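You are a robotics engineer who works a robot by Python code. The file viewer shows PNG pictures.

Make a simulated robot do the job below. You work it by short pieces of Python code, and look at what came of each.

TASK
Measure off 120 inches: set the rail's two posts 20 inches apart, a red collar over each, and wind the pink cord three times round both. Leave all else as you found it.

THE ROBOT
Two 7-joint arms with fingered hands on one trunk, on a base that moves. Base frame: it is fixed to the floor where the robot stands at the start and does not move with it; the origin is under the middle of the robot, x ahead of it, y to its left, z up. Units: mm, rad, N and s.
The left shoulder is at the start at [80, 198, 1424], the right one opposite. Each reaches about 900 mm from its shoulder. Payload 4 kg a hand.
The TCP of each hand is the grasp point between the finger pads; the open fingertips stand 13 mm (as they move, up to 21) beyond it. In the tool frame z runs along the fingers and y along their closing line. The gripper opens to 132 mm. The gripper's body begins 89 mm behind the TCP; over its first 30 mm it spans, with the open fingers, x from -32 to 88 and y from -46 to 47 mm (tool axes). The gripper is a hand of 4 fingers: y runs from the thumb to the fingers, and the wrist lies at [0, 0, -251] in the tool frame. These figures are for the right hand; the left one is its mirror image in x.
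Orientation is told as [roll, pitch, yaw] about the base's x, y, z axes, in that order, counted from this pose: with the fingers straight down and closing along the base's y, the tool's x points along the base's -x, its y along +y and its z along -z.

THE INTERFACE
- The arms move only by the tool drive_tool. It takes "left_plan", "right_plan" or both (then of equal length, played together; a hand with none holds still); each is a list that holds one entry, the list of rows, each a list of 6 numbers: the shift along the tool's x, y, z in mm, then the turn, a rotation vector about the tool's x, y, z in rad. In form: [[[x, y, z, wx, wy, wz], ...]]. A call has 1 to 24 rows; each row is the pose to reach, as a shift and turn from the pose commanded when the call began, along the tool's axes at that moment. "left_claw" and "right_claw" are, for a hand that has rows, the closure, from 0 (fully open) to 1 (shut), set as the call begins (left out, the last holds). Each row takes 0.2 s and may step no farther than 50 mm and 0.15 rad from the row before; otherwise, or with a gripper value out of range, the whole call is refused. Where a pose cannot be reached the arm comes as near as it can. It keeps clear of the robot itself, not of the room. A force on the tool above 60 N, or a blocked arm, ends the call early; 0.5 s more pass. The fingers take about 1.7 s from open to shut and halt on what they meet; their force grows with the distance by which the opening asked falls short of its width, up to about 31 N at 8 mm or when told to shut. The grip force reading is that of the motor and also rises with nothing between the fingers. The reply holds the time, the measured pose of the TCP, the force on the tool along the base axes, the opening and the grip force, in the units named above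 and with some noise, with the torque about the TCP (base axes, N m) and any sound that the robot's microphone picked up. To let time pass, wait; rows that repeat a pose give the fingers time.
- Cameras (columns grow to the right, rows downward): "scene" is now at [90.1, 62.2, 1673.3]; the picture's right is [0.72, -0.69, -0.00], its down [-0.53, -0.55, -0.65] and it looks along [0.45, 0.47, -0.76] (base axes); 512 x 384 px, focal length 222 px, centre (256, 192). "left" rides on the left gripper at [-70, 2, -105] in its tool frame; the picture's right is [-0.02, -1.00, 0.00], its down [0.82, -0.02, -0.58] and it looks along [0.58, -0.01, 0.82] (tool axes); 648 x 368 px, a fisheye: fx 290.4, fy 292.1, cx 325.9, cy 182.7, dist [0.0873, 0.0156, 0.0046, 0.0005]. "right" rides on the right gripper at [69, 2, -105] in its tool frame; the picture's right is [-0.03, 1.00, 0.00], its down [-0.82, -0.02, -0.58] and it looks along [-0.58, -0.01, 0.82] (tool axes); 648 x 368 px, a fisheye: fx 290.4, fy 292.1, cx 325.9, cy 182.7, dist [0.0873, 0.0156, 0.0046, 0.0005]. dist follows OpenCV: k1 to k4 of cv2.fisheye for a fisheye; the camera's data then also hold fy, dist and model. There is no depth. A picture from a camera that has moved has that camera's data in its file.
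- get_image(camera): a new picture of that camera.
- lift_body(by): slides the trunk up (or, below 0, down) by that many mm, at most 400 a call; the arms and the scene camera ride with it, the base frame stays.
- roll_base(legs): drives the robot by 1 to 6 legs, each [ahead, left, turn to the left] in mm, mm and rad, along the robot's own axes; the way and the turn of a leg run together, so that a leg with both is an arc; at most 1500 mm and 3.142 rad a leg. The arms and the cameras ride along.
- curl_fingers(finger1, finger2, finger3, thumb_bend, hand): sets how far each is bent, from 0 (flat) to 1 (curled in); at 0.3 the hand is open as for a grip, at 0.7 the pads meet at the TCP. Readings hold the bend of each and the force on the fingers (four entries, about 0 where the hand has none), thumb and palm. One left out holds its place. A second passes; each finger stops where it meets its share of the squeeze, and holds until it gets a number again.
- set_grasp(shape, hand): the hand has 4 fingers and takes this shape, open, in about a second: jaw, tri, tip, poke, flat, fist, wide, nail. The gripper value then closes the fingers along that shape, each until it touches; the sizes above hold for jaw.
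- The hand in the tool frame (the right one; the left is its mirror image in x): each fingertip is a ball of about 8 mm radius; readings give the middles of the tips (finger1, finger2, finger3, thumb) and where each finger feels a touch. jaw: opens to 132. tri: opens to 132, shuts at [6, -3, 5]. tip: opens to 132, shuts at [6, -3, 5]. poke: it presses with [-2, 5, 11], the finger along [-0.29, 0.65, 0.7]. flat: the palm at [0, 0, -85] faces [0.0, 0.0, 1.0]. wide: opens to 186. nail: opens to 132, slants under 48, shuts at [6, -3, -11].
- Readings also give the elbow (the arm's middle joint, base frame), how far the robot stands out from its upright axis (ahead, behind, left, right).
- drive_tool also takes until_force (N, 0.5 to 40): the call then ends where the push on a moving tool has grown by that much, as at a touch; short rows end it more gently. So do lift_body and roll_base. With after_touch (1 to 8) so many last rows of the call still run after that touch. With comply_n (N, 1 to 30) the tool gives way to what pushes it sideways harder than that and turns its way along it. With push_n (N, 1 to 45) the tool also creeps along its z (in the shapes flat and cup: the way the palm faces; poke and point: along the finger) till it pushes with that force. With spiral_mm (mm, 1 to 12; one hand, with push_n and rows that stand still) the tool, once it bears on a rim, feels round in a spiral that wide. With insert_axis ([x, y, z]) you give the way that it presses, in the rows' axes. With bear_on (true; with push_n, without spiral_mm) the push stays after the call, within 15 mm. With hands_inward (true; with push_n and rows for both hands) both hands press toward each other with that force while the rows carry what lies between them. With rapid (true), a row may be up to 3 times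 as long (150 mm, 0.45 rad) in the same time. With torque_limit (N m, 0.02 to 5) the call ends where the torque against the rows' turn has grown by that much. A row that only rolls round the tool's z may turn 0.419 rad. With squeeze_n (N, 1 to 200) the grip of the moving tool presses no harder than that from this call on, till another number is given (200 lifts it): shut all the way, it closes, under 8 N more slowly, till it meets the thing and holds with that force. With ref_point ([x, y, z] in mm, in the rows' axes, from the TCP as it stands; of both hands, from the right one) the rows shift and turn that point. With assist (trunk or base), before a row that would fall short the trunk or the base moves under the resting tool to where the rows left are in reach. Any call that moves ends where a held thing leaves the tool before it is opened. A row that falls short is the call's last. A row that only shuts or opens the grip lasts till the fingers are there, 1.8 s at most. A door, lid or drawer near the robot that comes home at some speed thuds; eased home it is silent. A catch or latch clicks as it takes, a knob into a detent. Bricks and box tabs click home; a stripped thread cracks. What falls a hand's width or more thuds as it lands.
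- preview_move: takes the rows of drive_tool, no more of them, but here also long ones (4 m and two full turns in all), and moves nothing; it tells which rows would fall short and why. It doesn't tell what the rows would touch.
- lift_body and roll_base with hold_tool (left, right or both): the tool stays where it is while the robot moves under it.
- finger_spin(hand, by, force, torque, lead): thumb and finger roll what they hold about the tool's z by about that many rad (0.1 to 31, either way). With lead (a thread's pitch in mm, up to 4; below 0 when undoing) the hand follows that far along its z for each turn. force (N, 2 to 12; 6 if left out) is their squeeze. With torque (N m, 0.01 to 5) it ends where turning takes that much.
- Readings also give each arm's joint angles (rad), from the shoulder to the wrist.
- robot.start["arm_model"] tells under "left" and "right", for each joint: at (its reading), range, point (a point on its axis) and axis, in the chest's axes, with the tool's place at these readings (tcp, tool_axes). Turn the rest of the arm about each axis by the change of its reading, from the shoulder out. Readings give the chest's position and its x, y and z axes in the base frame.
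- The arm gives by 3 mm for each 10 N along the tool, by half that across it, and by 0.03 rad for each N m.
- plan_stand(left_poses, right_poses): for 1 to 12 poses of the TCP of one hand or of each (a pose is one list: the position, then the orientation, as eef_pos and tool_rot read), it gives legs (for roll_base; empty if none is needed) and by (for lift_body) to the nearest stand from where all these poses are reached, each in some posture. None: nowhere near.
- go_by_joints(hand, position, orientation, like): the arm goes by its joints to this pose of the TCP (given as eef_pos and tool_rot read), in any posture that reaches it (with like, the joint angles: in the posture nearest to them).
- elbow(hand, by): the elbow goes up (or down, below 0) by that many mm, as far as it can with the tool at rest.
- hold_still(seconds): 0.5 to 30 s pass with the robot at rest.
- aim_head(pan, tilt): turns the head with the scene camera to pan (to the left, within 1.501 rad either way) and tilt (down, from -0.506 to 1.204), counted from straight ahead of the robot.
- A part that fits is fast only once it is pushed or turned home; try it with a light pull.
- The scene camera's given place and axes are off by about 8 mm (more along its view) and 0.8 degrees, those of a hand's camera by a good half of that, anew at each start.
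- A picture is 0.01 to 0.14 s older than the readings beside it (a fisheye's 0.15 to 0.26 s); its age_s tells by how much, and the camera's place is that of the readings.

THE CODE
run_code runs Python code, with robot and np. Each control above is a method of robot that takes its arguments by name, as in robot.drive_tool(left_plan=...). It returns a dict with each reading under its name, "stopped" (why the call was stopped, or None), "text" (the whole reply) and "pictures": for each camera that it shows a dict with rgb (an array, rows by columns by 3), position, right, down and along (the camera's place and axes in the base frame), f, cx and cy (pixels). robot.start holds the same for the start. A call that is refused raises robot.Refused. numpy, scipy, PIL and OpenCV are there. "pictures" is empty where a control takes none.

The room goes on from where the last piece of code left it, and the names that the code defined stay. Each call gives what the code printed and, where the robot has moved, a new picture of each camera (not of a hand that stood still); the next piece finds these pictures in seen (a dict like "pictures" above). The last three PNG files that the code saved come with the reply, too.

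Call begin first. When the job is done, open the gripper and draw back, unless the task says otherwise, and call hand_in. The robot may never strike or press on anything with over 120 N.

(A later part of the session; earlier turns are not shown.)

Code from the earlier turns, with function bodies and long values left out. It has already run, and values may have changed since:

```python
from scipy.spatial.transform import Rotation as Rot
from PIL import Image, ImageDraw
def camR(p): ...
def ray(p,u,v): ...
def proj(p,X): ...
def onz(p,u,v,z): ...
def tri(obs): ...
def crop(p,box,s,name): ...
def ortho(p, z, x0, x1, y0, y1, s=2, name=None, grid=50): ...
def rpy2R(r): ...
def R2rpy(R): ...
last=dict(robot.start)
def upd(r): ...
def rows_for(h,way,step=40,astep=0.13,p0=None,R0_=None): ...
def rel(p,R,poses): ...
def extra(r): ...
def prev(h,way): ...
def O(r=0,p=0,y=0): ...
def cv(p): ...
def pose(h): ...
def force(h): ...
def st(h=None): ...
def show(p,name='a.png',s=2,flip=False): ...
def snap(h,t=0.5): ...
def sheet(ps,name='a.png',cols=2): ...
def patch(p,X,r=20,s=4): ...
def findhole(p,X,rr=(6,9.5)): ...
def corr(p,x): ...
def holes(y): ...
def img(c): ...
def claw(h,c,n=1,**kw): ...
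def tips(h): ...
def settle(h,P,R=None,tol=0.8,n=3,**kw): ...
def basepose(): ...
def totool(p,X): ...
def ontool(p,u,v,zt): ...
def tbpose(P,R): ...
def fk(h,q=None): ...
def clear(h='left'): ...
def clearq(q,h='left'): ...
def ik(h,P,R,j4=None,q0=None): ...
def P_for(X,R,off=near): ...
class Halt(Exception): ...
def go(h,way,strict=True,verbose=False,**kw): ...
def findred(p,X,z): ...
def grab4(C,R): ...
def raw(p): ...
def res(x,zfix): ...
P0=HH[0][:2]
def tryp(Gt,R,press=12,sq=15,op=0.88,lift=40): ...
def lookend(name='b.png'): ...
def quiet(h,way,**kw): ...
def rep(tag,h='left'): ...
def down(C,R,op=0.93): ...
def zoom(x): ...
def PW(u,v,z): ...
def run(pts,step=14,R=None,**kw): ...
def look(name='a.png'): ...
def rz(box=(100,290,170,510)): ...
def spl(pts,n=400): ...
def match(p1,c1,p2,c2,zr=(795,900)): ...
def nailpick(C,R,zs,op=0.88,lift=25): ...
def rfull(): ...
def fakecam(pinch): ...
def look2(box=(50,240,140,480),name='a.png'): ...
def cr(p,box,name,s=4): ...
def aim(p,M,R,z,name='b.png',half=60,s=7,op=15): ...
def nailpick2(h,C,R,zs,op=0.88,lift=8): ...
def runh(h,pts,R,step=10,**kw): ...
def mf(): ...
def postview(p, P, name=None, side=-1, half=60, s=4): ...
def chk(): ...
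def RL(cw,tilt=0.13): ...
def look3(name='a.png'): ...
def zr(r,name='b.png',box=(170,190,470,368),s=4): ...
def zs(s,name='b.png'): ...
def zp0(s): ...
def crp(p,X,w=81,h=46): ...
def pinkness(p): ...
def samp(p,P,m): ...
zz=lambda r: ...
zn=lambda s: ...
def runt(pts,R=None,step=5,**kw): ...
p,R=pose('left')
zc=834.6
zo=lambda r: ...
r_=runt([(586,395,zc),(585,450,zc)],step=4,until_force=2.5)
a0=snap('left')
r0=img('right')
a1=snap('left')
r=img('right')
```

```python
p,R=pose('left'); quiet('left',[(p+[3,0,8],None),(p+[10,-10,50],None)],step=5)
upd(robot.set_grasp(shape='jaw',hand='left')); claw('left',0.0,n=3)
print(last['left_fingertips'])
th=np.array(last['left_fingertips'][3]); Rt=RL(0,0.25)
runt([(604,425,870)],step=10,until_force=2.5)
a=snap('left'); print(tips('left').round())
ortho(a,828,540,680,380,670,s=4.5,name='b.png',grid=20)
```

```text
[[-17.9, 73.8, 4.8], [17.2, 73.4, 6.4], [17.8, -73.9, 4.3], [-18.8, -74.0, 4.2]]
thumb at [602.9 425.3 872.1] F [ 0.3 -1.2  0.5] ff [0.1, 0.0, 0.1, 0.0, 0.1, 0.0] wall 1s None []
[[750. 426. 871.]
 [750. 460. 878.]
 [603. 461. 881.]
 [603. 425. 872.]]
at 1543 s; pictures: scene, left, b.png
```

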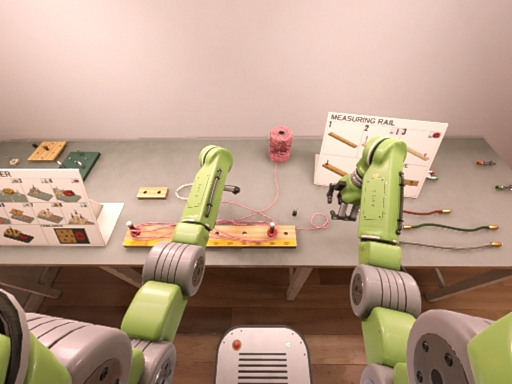

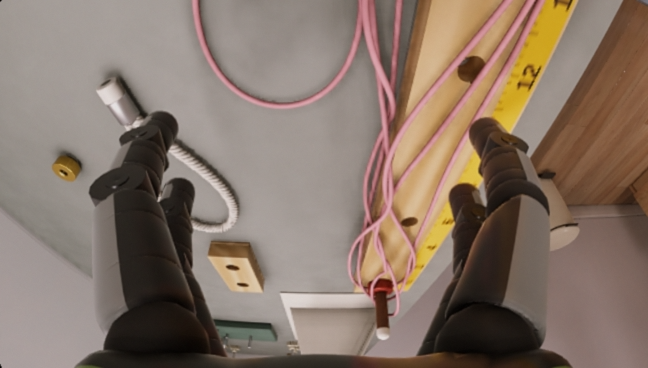

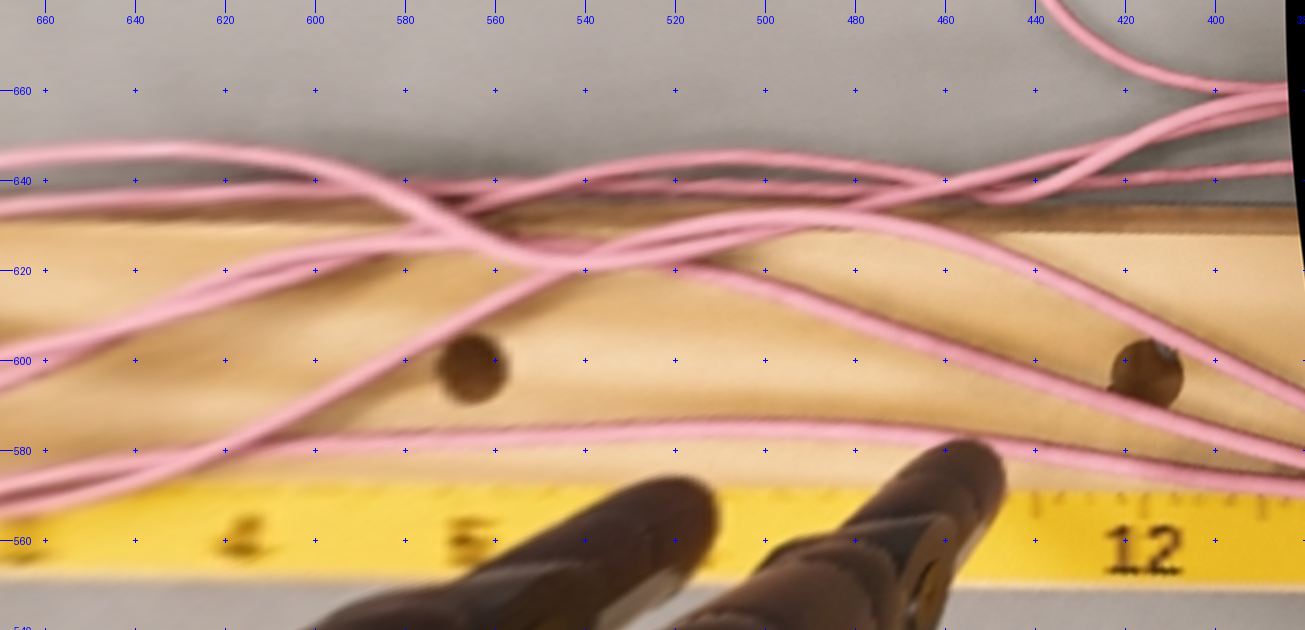

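```python
Rt=RL(0,0.33); zc=835.0
runt([(617,395,850)],step=8,until_force=2.5)
runt([(617,395,zc)],step=2.5,until_force=2.5)
r_=runt([(590,410,zc),(585,450,zc)],step=4,until_force=2.5)
a0=snap('left'); r0=img('right')
ortho(a0,828,540,680,380,670,s=4.5,name='b.png',grid=20); print(last['left_fingertips'][3])
```

```text
thumb at [617.5 395.4 849.8] F [ 0.4  0.1 -0.7] ff [0.1, 0.1, 0.0, 0.1, 0.0, 0.1] wall 1s None []
thumb at [617.8 395.1 833.9] F [-0.1  0.2 -0.4] ff [0.0, 0.1, 0.0, 0.0, 0.1, 0.1] wall 1s None []
thumb at [595.4 407.  833.4] F [-0.2 -0.2  0.2] ff [0.0, 0.0, 0.0, 0.0, 0.1, 0.0] wall 5s stopped in row 8 (left hand): the force on the tool changed by as much as was asked; the commanded pose now lies on the row's line, as far along as the tool got []
[-17.8, -73.7, 6.0]
at 1549 s; pictures: scene, left, b.png
```

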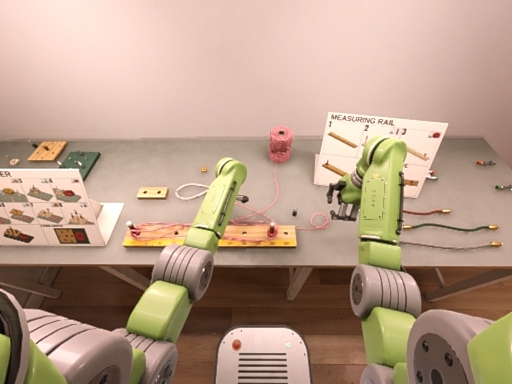

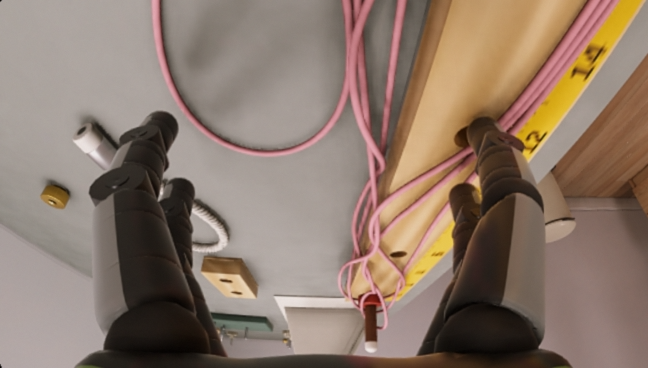

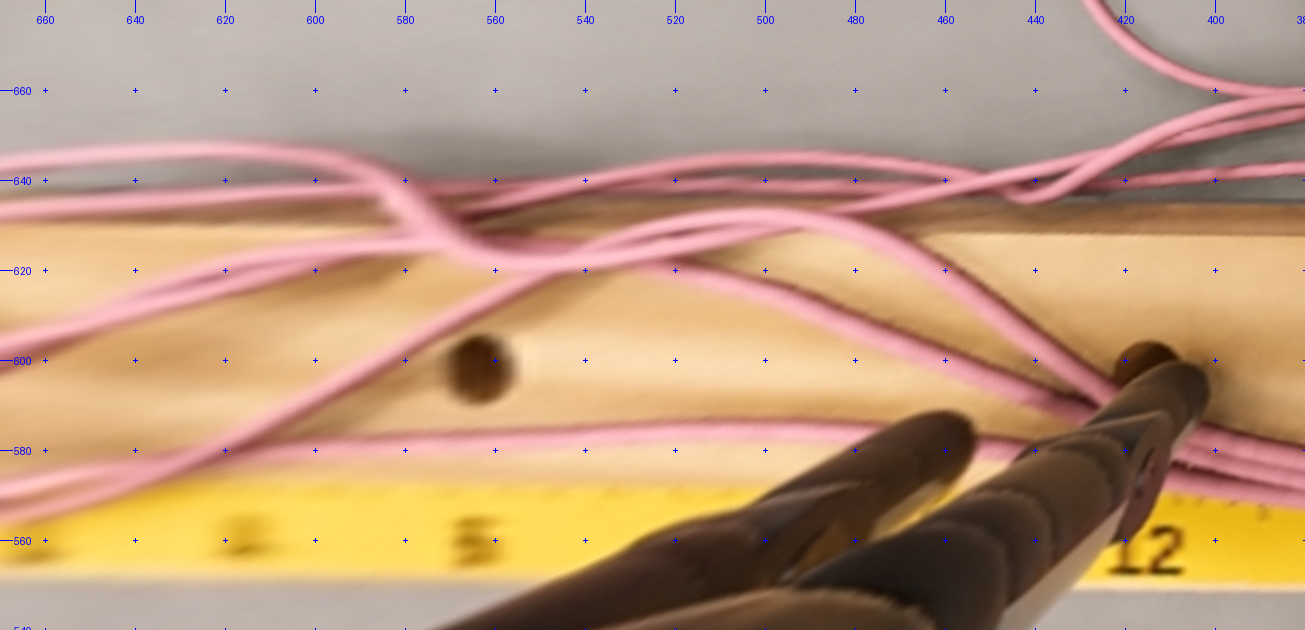

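```python
zc=836.0
r_=runt([(588,425,zc),(586,465,zc)],step=4,until_force=3)
a0=snap('left')
ortho(a0,828,540,680,400,690,s=4.5,name='b.png',grid=20); print(last['left_fingertips'][3])
```

```text
thumb at [587.1 463.9 835.1] F [ 0.1 -0.2  0.9] ff [0.0, 0.0, 0.0, 0.0, 0.0, 0.1] wall 11s None []
[-19.5, -73.6, 5.7]
at 1553 s; pictures: scene, left, b.png
```

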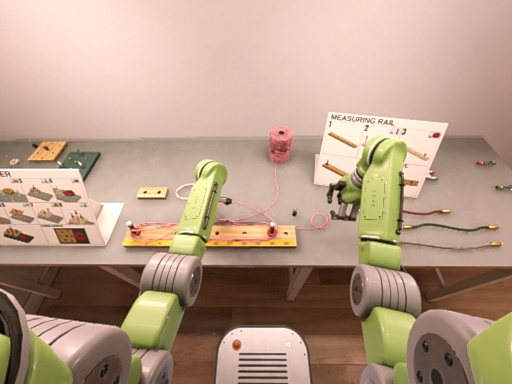

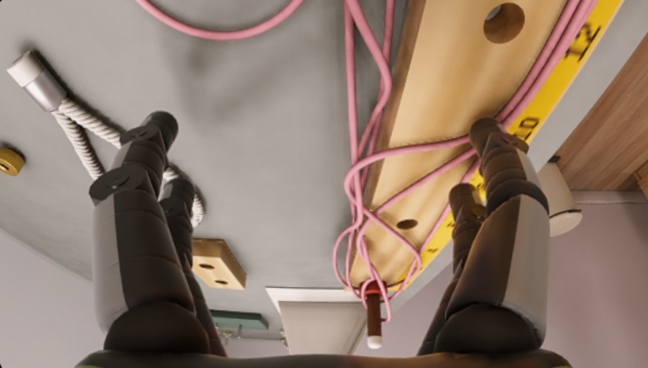

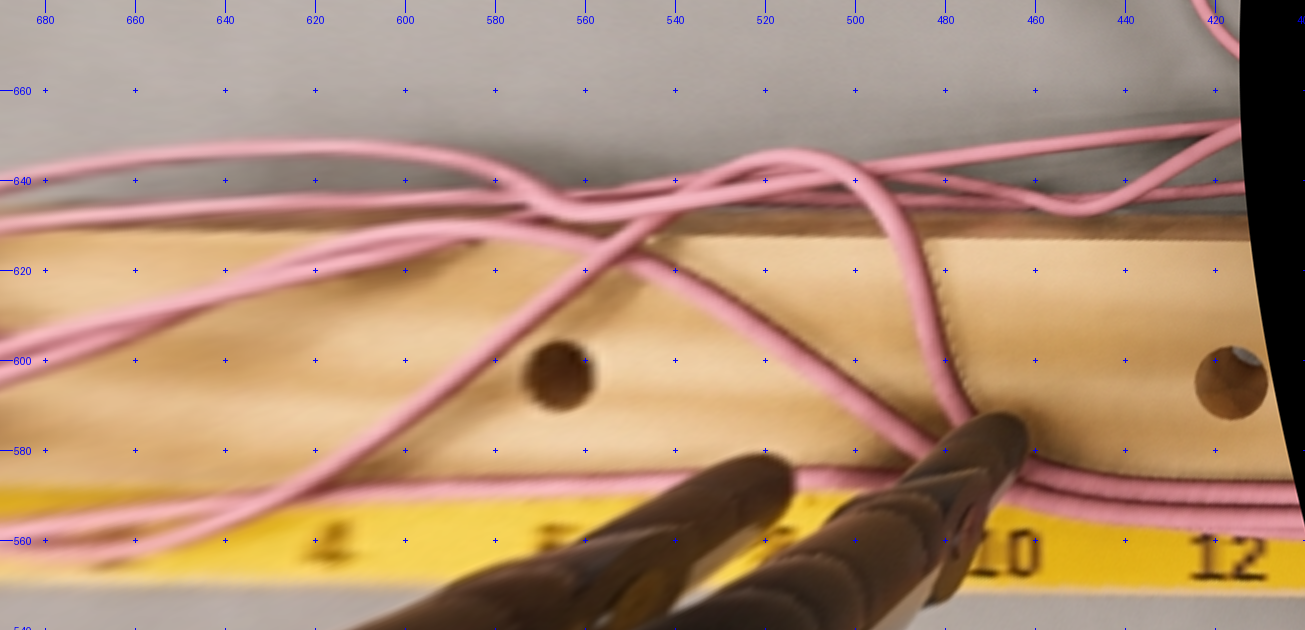

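```python
r_=runt([(574,480,zc),(574,515,zc)],step=4,until_force=3)
a0=snap('left')
ortho(a0,828,530,670,450,740,s=4.5,name='b.png',grid=20); print(last['left_fingertips'][3])
```

```text
thumb at [573.3 516.8 835.3] F [1.1 0.7 2.7] ff [0.0, 0.0, 0.1, 0.0, 0.0, 0.0] wall 13s None []
[-17.4, -74.0, 4.9]
at 1557 s; pictures: scene, left, b.png
```

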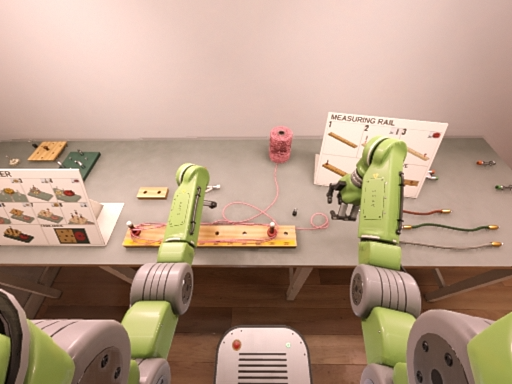

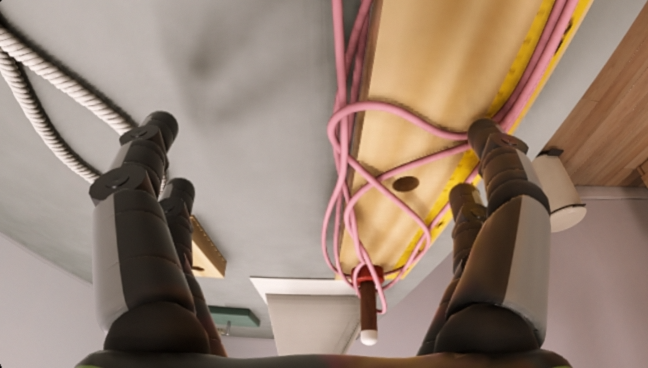

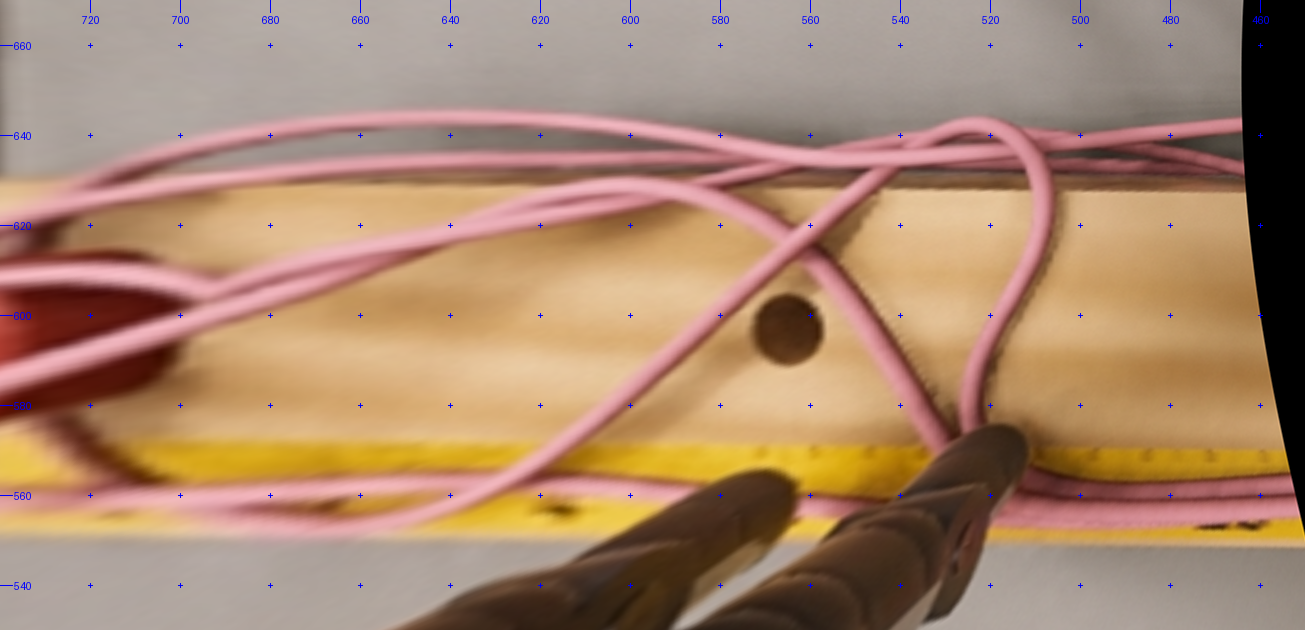

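```python
runt([(578,510,838),(590,500,875)],step=5,until_force=3)
a0=snap('left',t=1.5)
ortho(a0,828,530,670,450,740,s=4.5,name='b.png',grid=20); postview(a0,P0,'c.png',half=70,s=5)
```

```text
thumb at [590.4 502.7 874.2] F [ 0.3  0.5 -0.1] ff [0.0, 0.0, 0.0, 0.0, 0.1, 0.1] wall 5s None []
at 1561 s; pictures: scene, left, b.png, c.png
```

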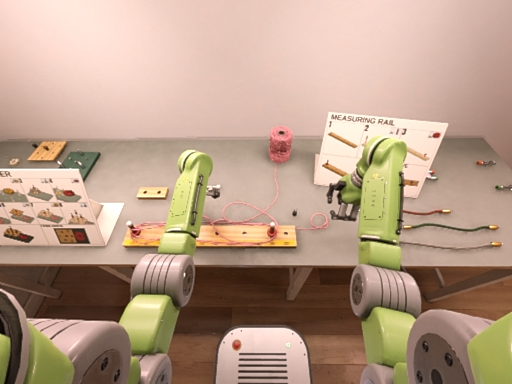

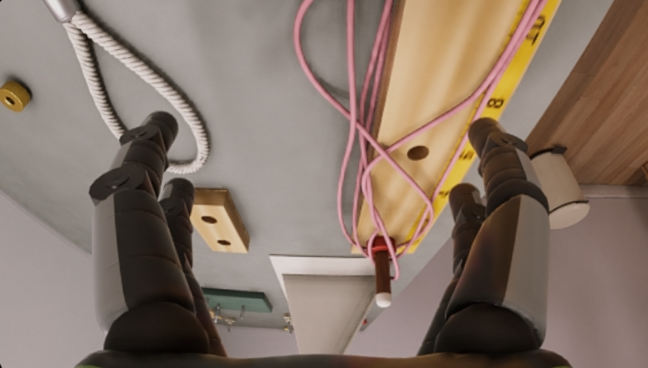

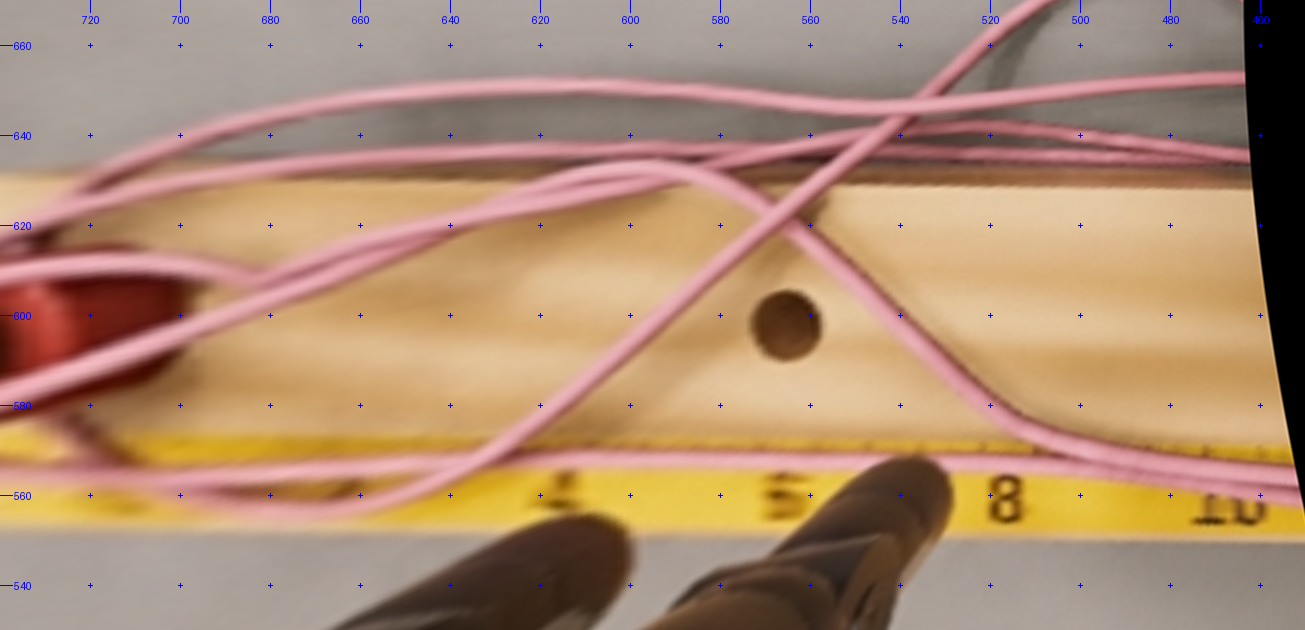

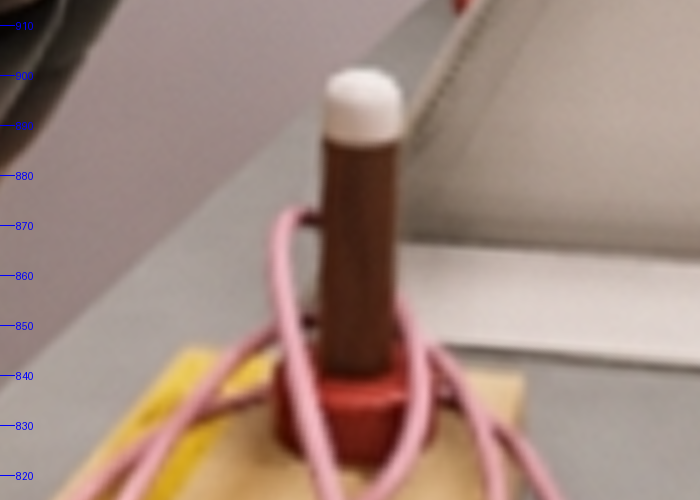

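```python
runt([(590,480,930)],step=15)
upd(robot.set_grasp(shape='nail',hand='left')); claw('left',0.3,n=2)
runh('left',[(640,440,960)],RL(90,0.0),step=20)
a=snap('left')
ortho(a,812,560,760,300,640,s=4,name='b.png',grid=20)
```

```text
thumb at [588.7 479.5 928.2] F [-0.6  0.  -0.2] ff [0.1, 0.0, 0.0, 0.1, 0.1, 0.0] wall 2s None []
left at [642. 440. 946.] F [ 0.5  0.2 -0.3] wall 5s None []
at 1570 s; pictures: scene, left, b.png
```

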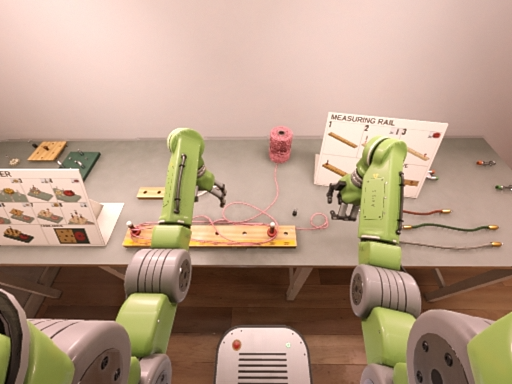

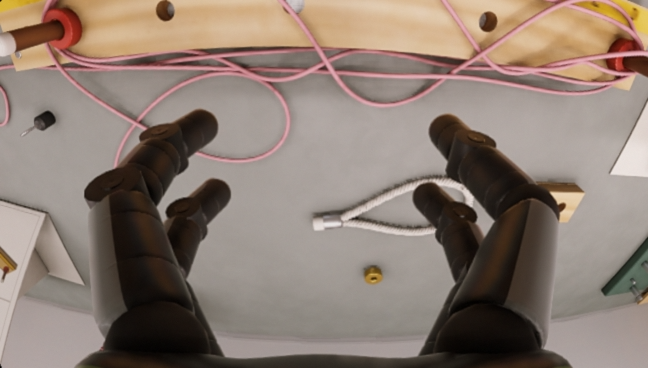

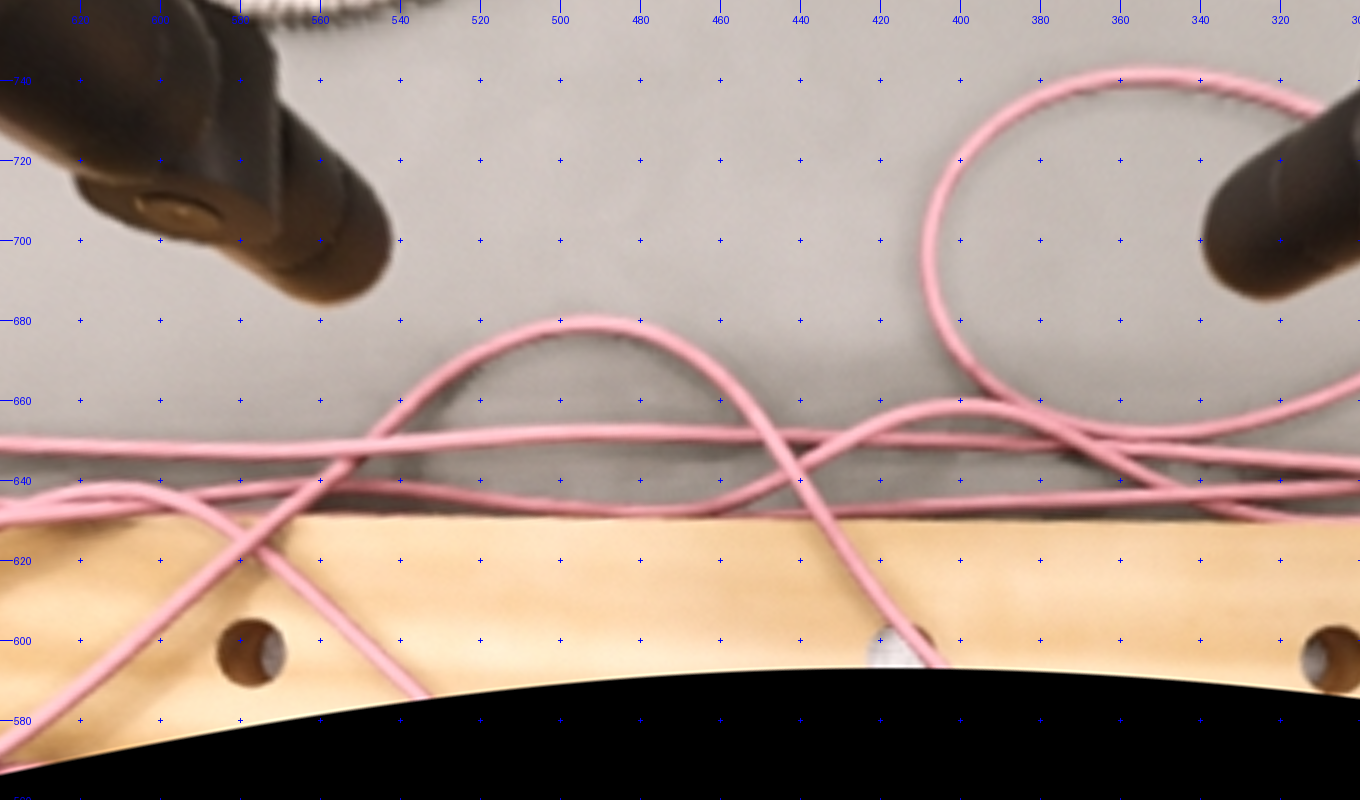

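```python
Rp=Rot.from_euler('y',0.06).as_matrix()@RL(0,0.17); M=(680,493)
claw('left',0.88,n=3)
runh('left',[(682,490,910)],Rp,step=20)
runh('left',[(681,493,850)],Rp,step=12,until_force=2.5)
a=snap('left'); aim(a,M,Rp,805)
```

```text
left at [679. 490. 909.] F [-0.3 -0.6  0.3] wall 7s None []
left at [684. 492. 850.] F [0.2 1.  0.1] wall 4s None []
at 1580 s; pictures: scene, left, b.png
```

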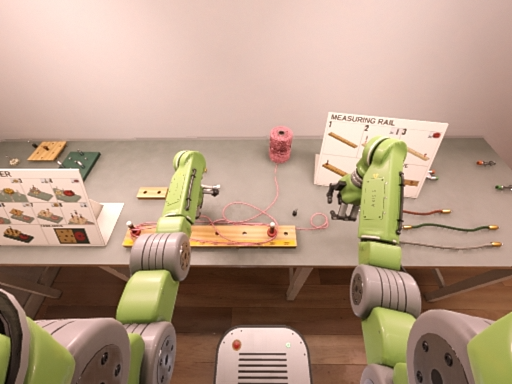

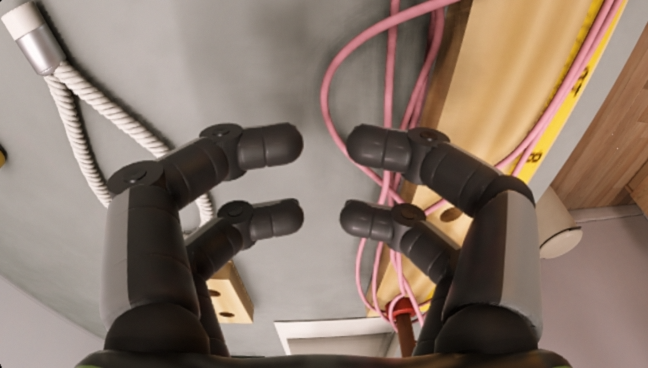

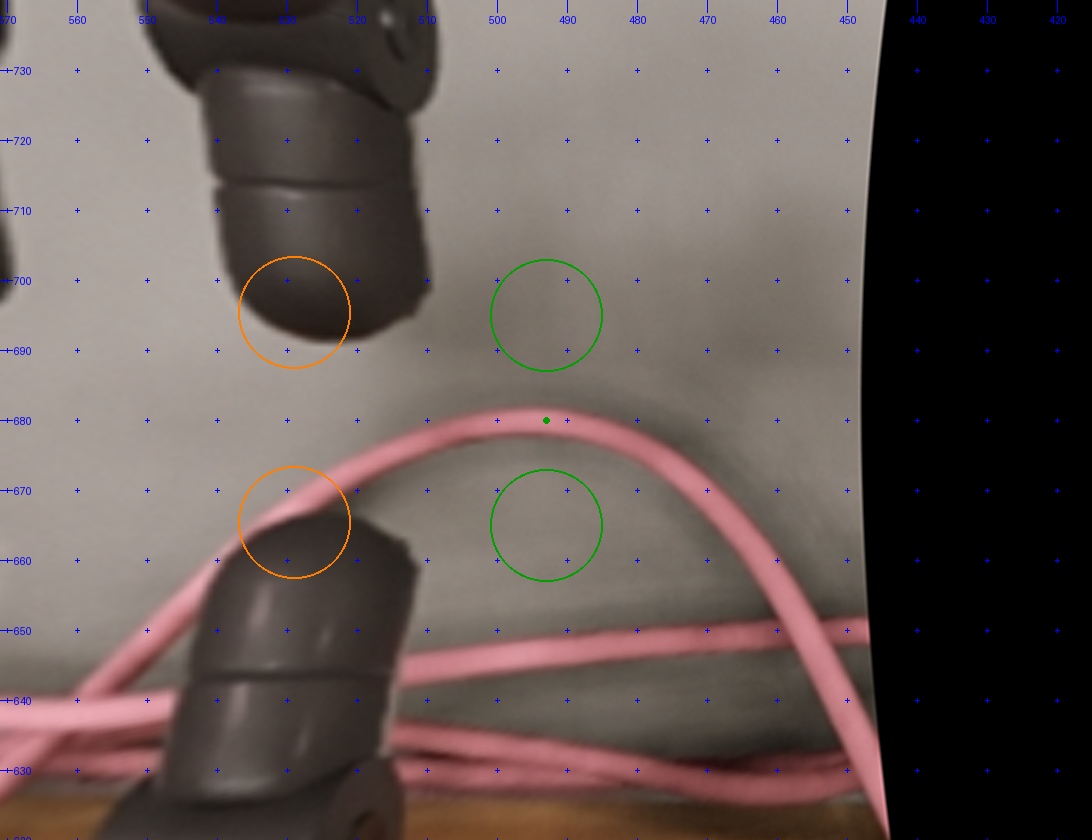

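```python
M=(681,493)
runh('left',[(M[0],M[1],828)],Rp,step=6,until_force=2.5)
nailpick2('left',M,Rp,807,lift=20)
```

```text
left at [678. 493. 827.] F [-0.4  0.1 -0.3] wall 1s None []
down tipz [808.3 810.7] y [ 14.7 -16.4] F [-0.3  0.9  0. ] ff [0.7, 0.0, 0.0, 0.1, 0.0, 0.0] gf 0.0 w 14.2
press tipz [807.7 808.9] y [ 15.  -16.4] F [-0.6  0.1  3.2] ff [2.9, 0.0, 0.0, 0.0, 0.0, 0.0] gf 0.0 w 15.7
shut tipz [808.  808.4] y [ 6.5 -8.7] F [0.6 0.7 3.8] ff [1.9, 0.0, 0.1, 0.1, 1.7, 0.0] gf 4.7 w 0.0
up tipz [813.8 815.2] y [ 6.6 -7.2] F [-0.1 -0.2  0. ] ff [0.0, 0.0, 0.0, 0.0, 0.0, 0.1] gf 11.1 w 0.0
up tipz [834.  835.4] y [ 6.6 -7.2] F [-0.9 -0.3 -0.3] ff [0.0, 0.1, 0.1, 0.1, 0.1, 0.1] gf 11.4 w 0.0
at 1593 s; pictures: scene, left, a.png
```

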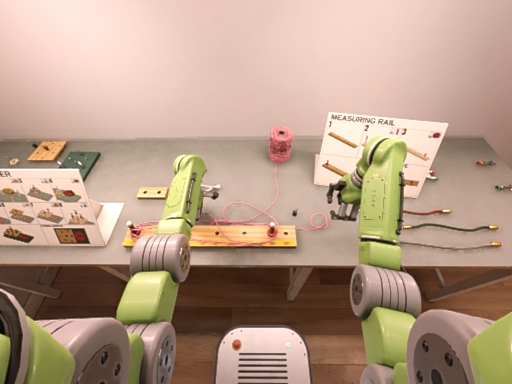

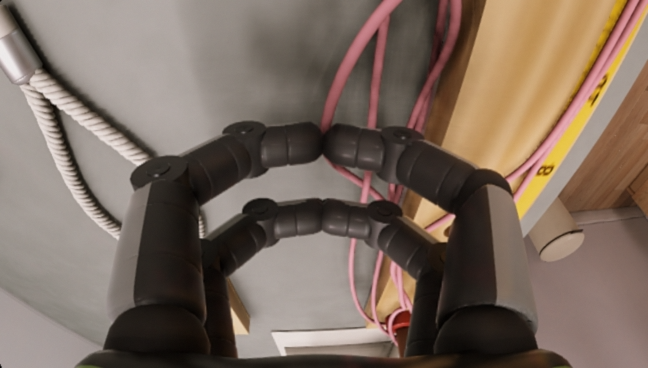

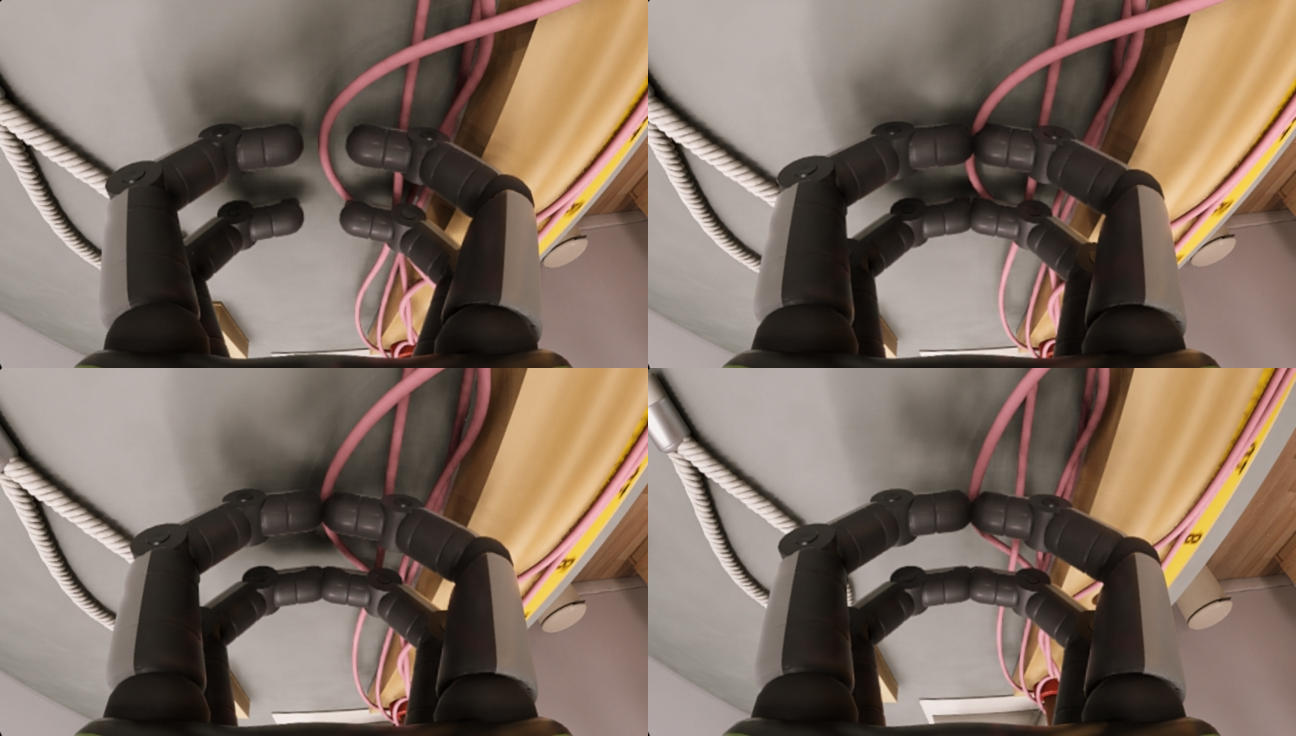

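```python
Rq=RL(-15,0.17)
runh('left',[(684,500,842),(690,590,842)],Rq,step=5,until_force=2)
a=snap('left')
ortho(a,828,510,720,520,780,s=4.5,name='b.png',grid=20); postview(a,P0,'c.png',half=70,s=5)
```

```text
left at [690. 590. 840.] F [ 0.5 -0.3  0. ] wall 21s None []
at 1599 s; pictures: scene, left, b.png, c.png
```

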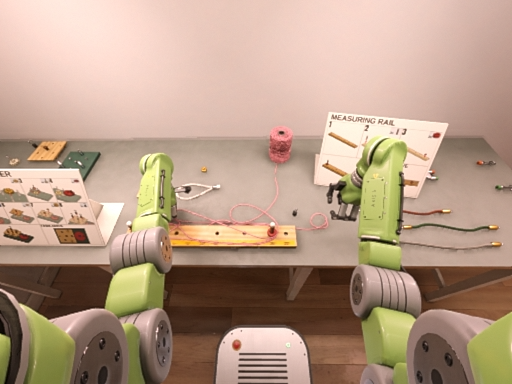

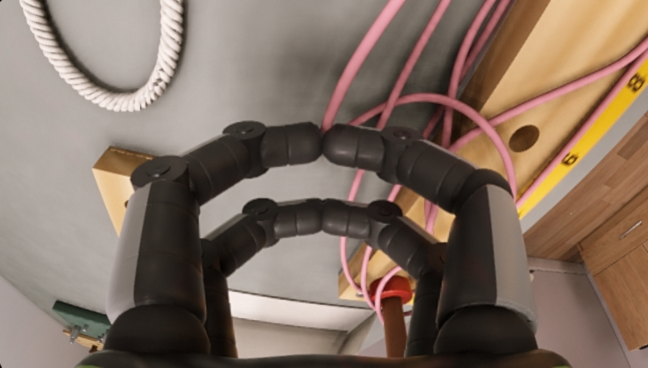

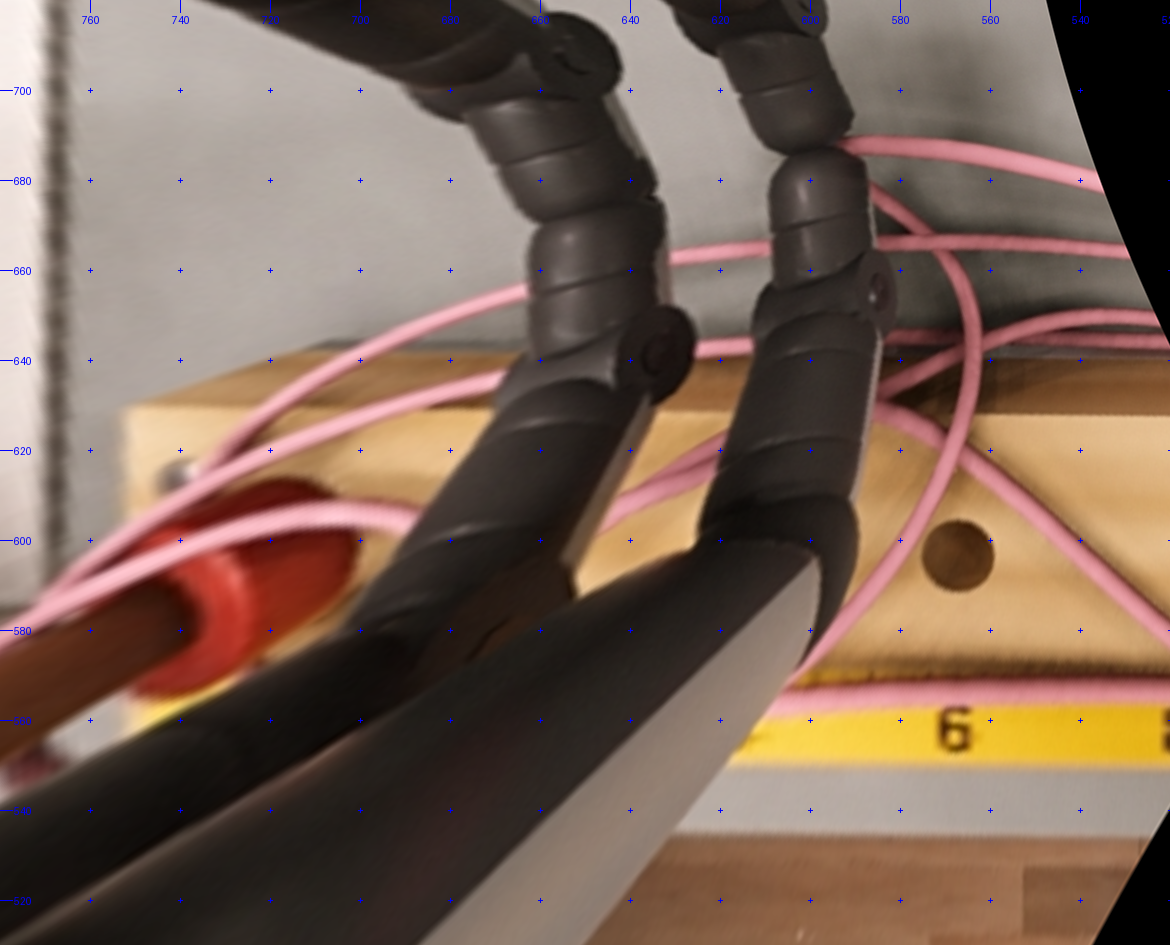

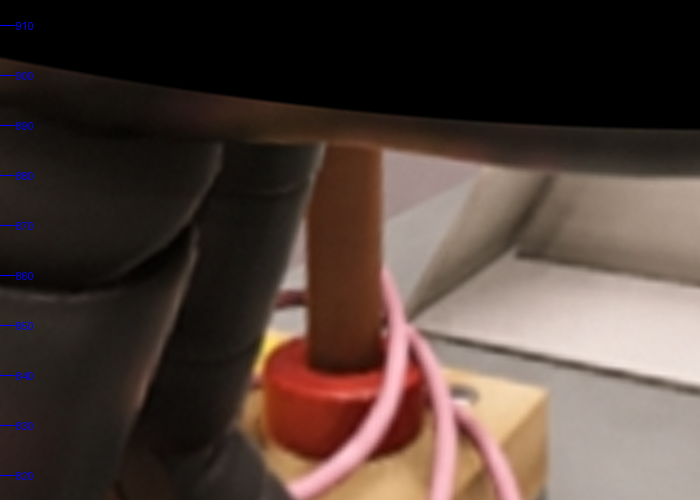

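```python
runh('left',[(670,595,860),(630,592,864)],RL(15,0.17),step=5,until_force=2)
a0=snap('left')
runh('left',[(575,565,858)],RL(25,0.17),step=5,until_force=2)
a=snap('left'); r=img('right')
sheet([a0,a,zo(r),zp0(img('scene'))])
```

```text
left at [631. 595. 865.] F [0.2 0.2 0.5] wall 17s None []
left at [575. 561. 856.] F [0.3 0.7 0.3] wall 15s None []
at 1607 s; pictures: scene, left, a.png
```

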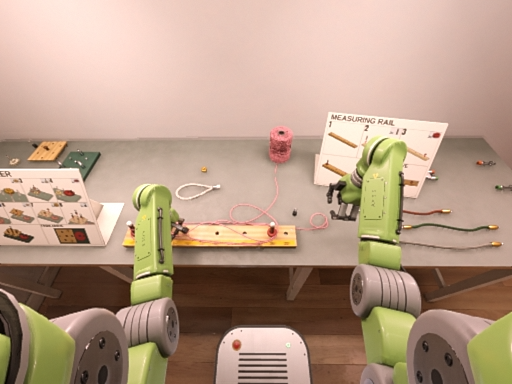

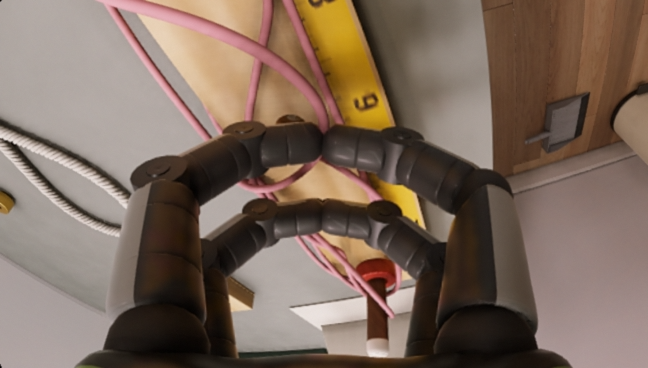

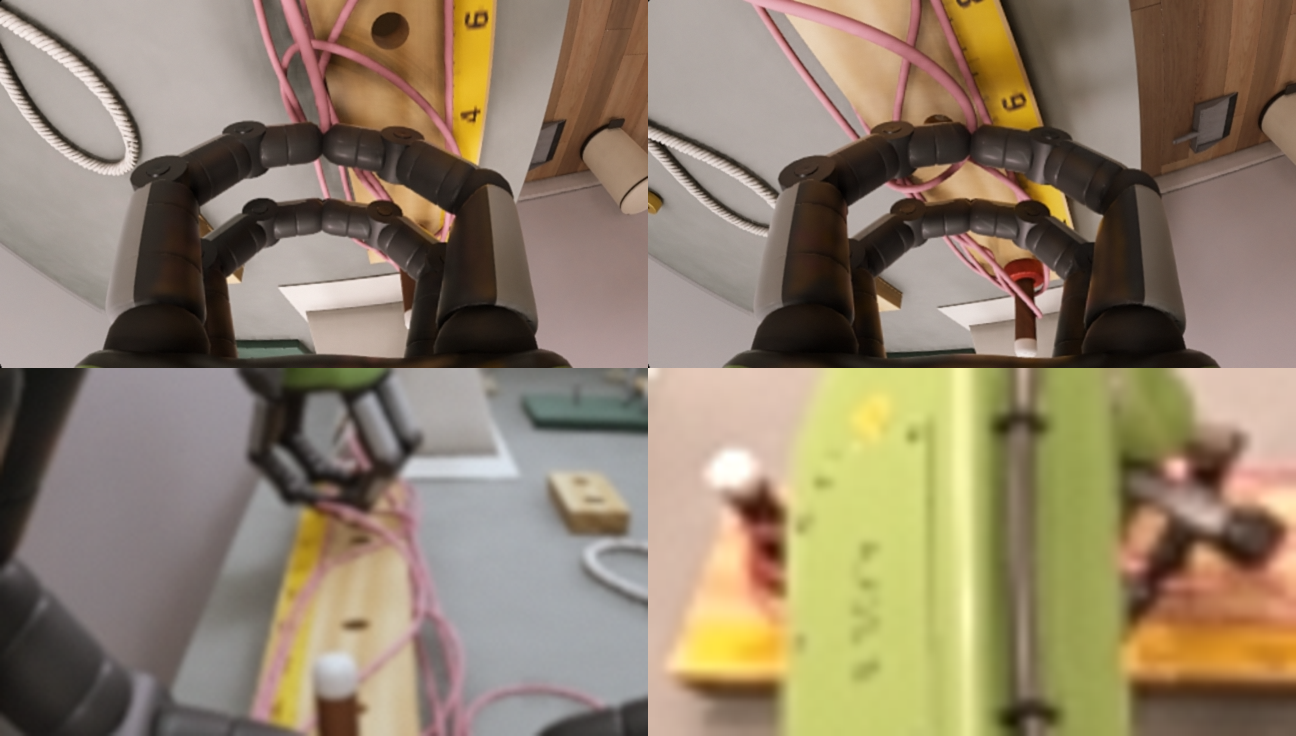

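```python
runh('left',[(560,530,850),(558,500,844)],RL(15,0.17),step=4,until_force=1.8)
a=snap('left'); r=img('right'); s=img('scene')
sheet([a,zo(r),zn(s),zp0(s)]); print(mf())
ortho(a,830,510,720,480,760,s=4.5,name='b.png',grid=20); postview(a,P0,'c.png',half=70,s=5)
```

```text
left at [556. 501. 845.] F [-1.   0.3  0.4] wall 44s None []
(array([0.51, 0.01, 0.7 ]), array([-0.89, -0.45,  0.8 ]), [0.13, -0.01, 0.02], [0.22, -0.01, -0.11])
at 1612 s; pictures: scene, left, a.png, b.png, c.png
```

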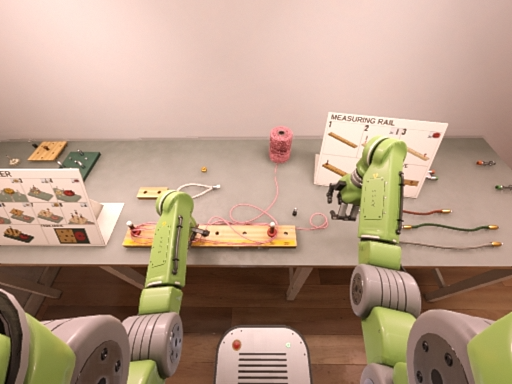

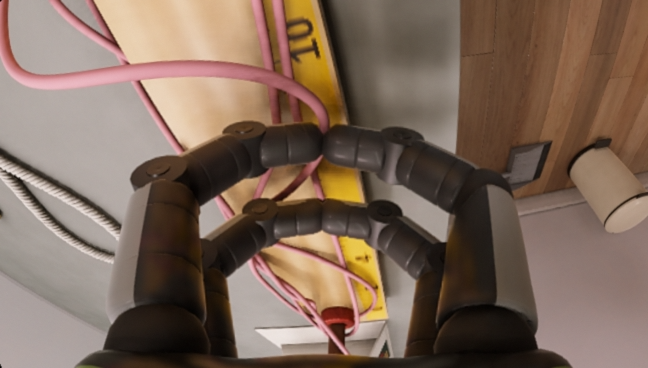

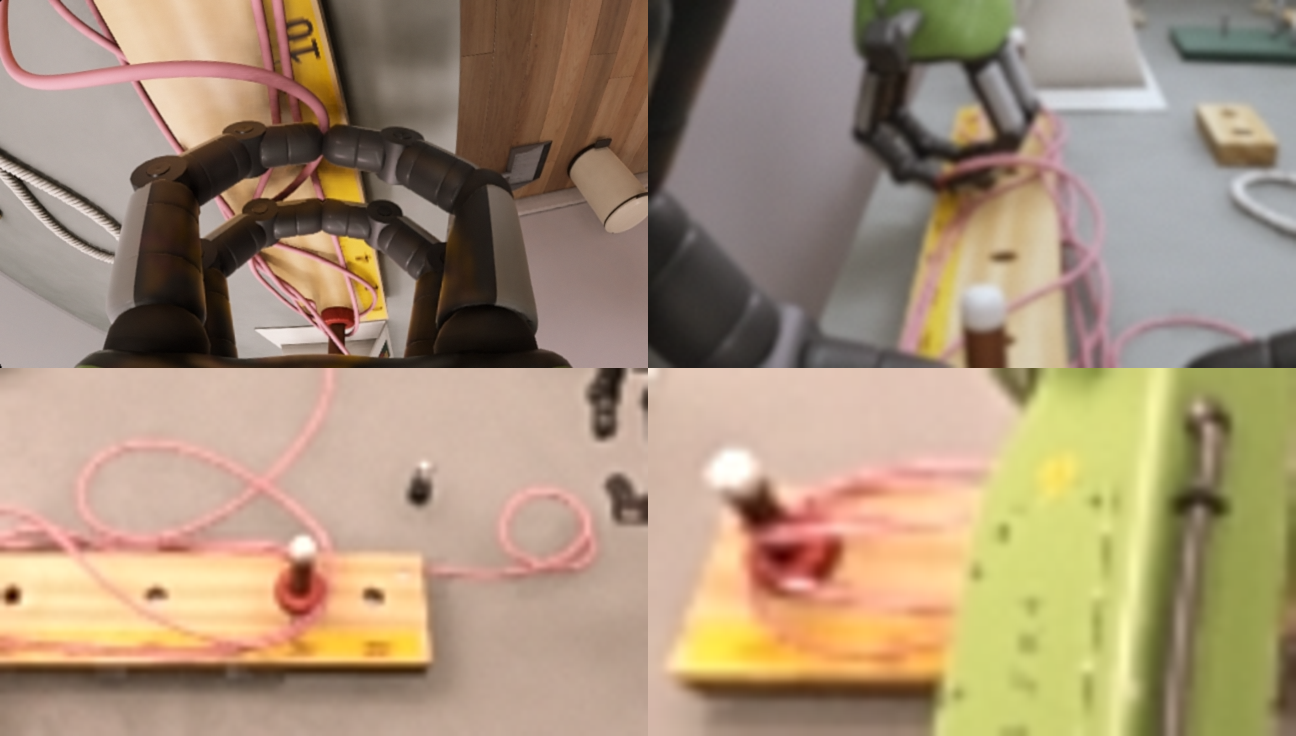

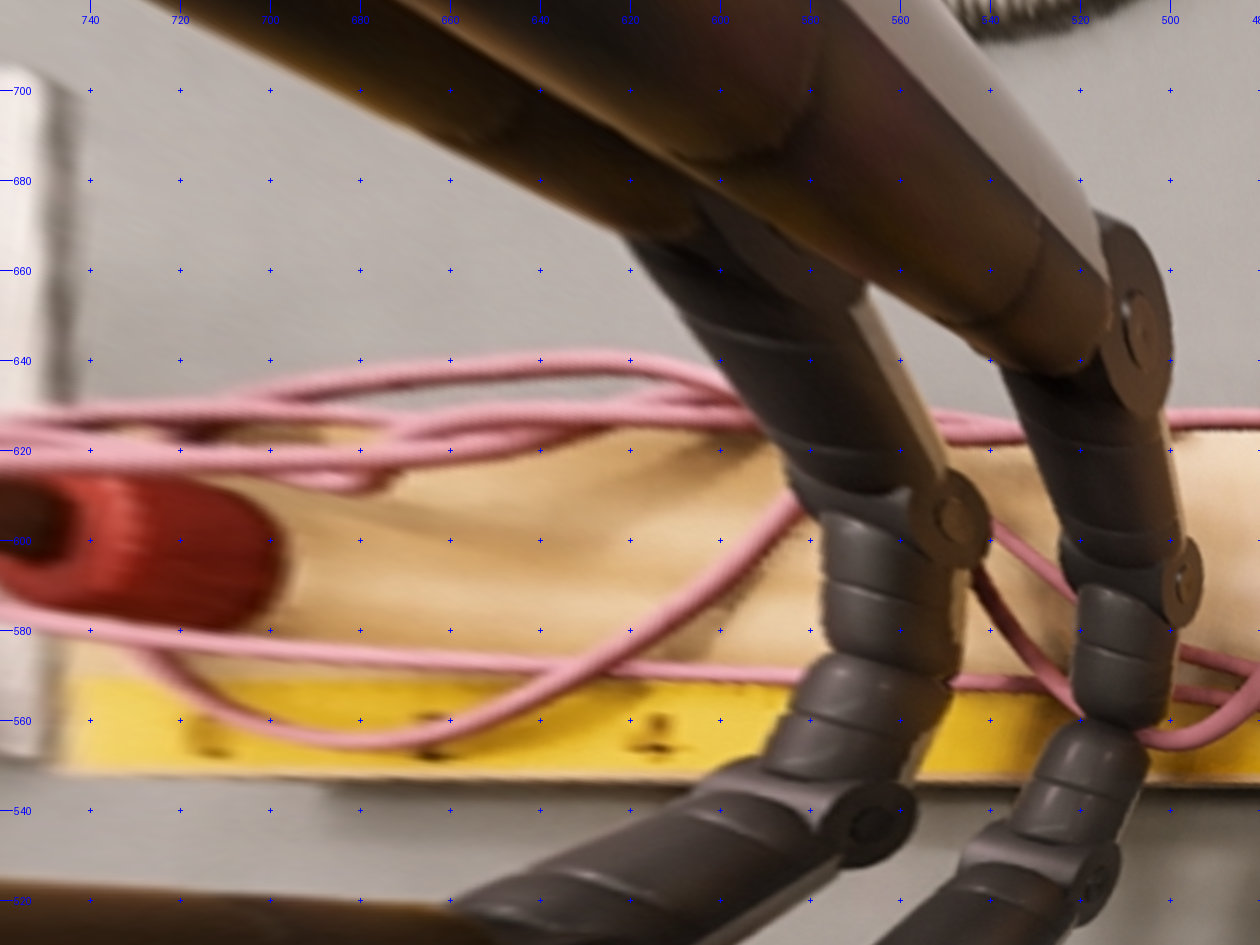

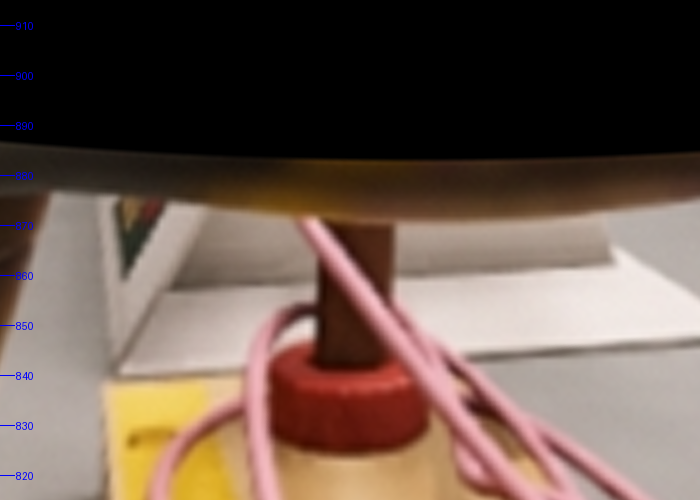

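```python
RR=lambda cw,t=0.17: O(0,-t,np.pi/2-np.radians(cw))
Rp2=RR(35)
claw('right',0.88,n=2)
runh('right',[(680,120,960),(700,265,930)],Rp2,step=25)
b=snap('right')
ortho(b,805,620,820,170,430,s=4.2,name='b.png',grid=20); postview(b,P0,'c.png',half=70,s=5)
```

```text
right at [701. 263. 927.] F [ 0.7 -0.1 -0.2] wall 33s None []
at 1618 s; pictures: scene, right, b.png, c.png
```

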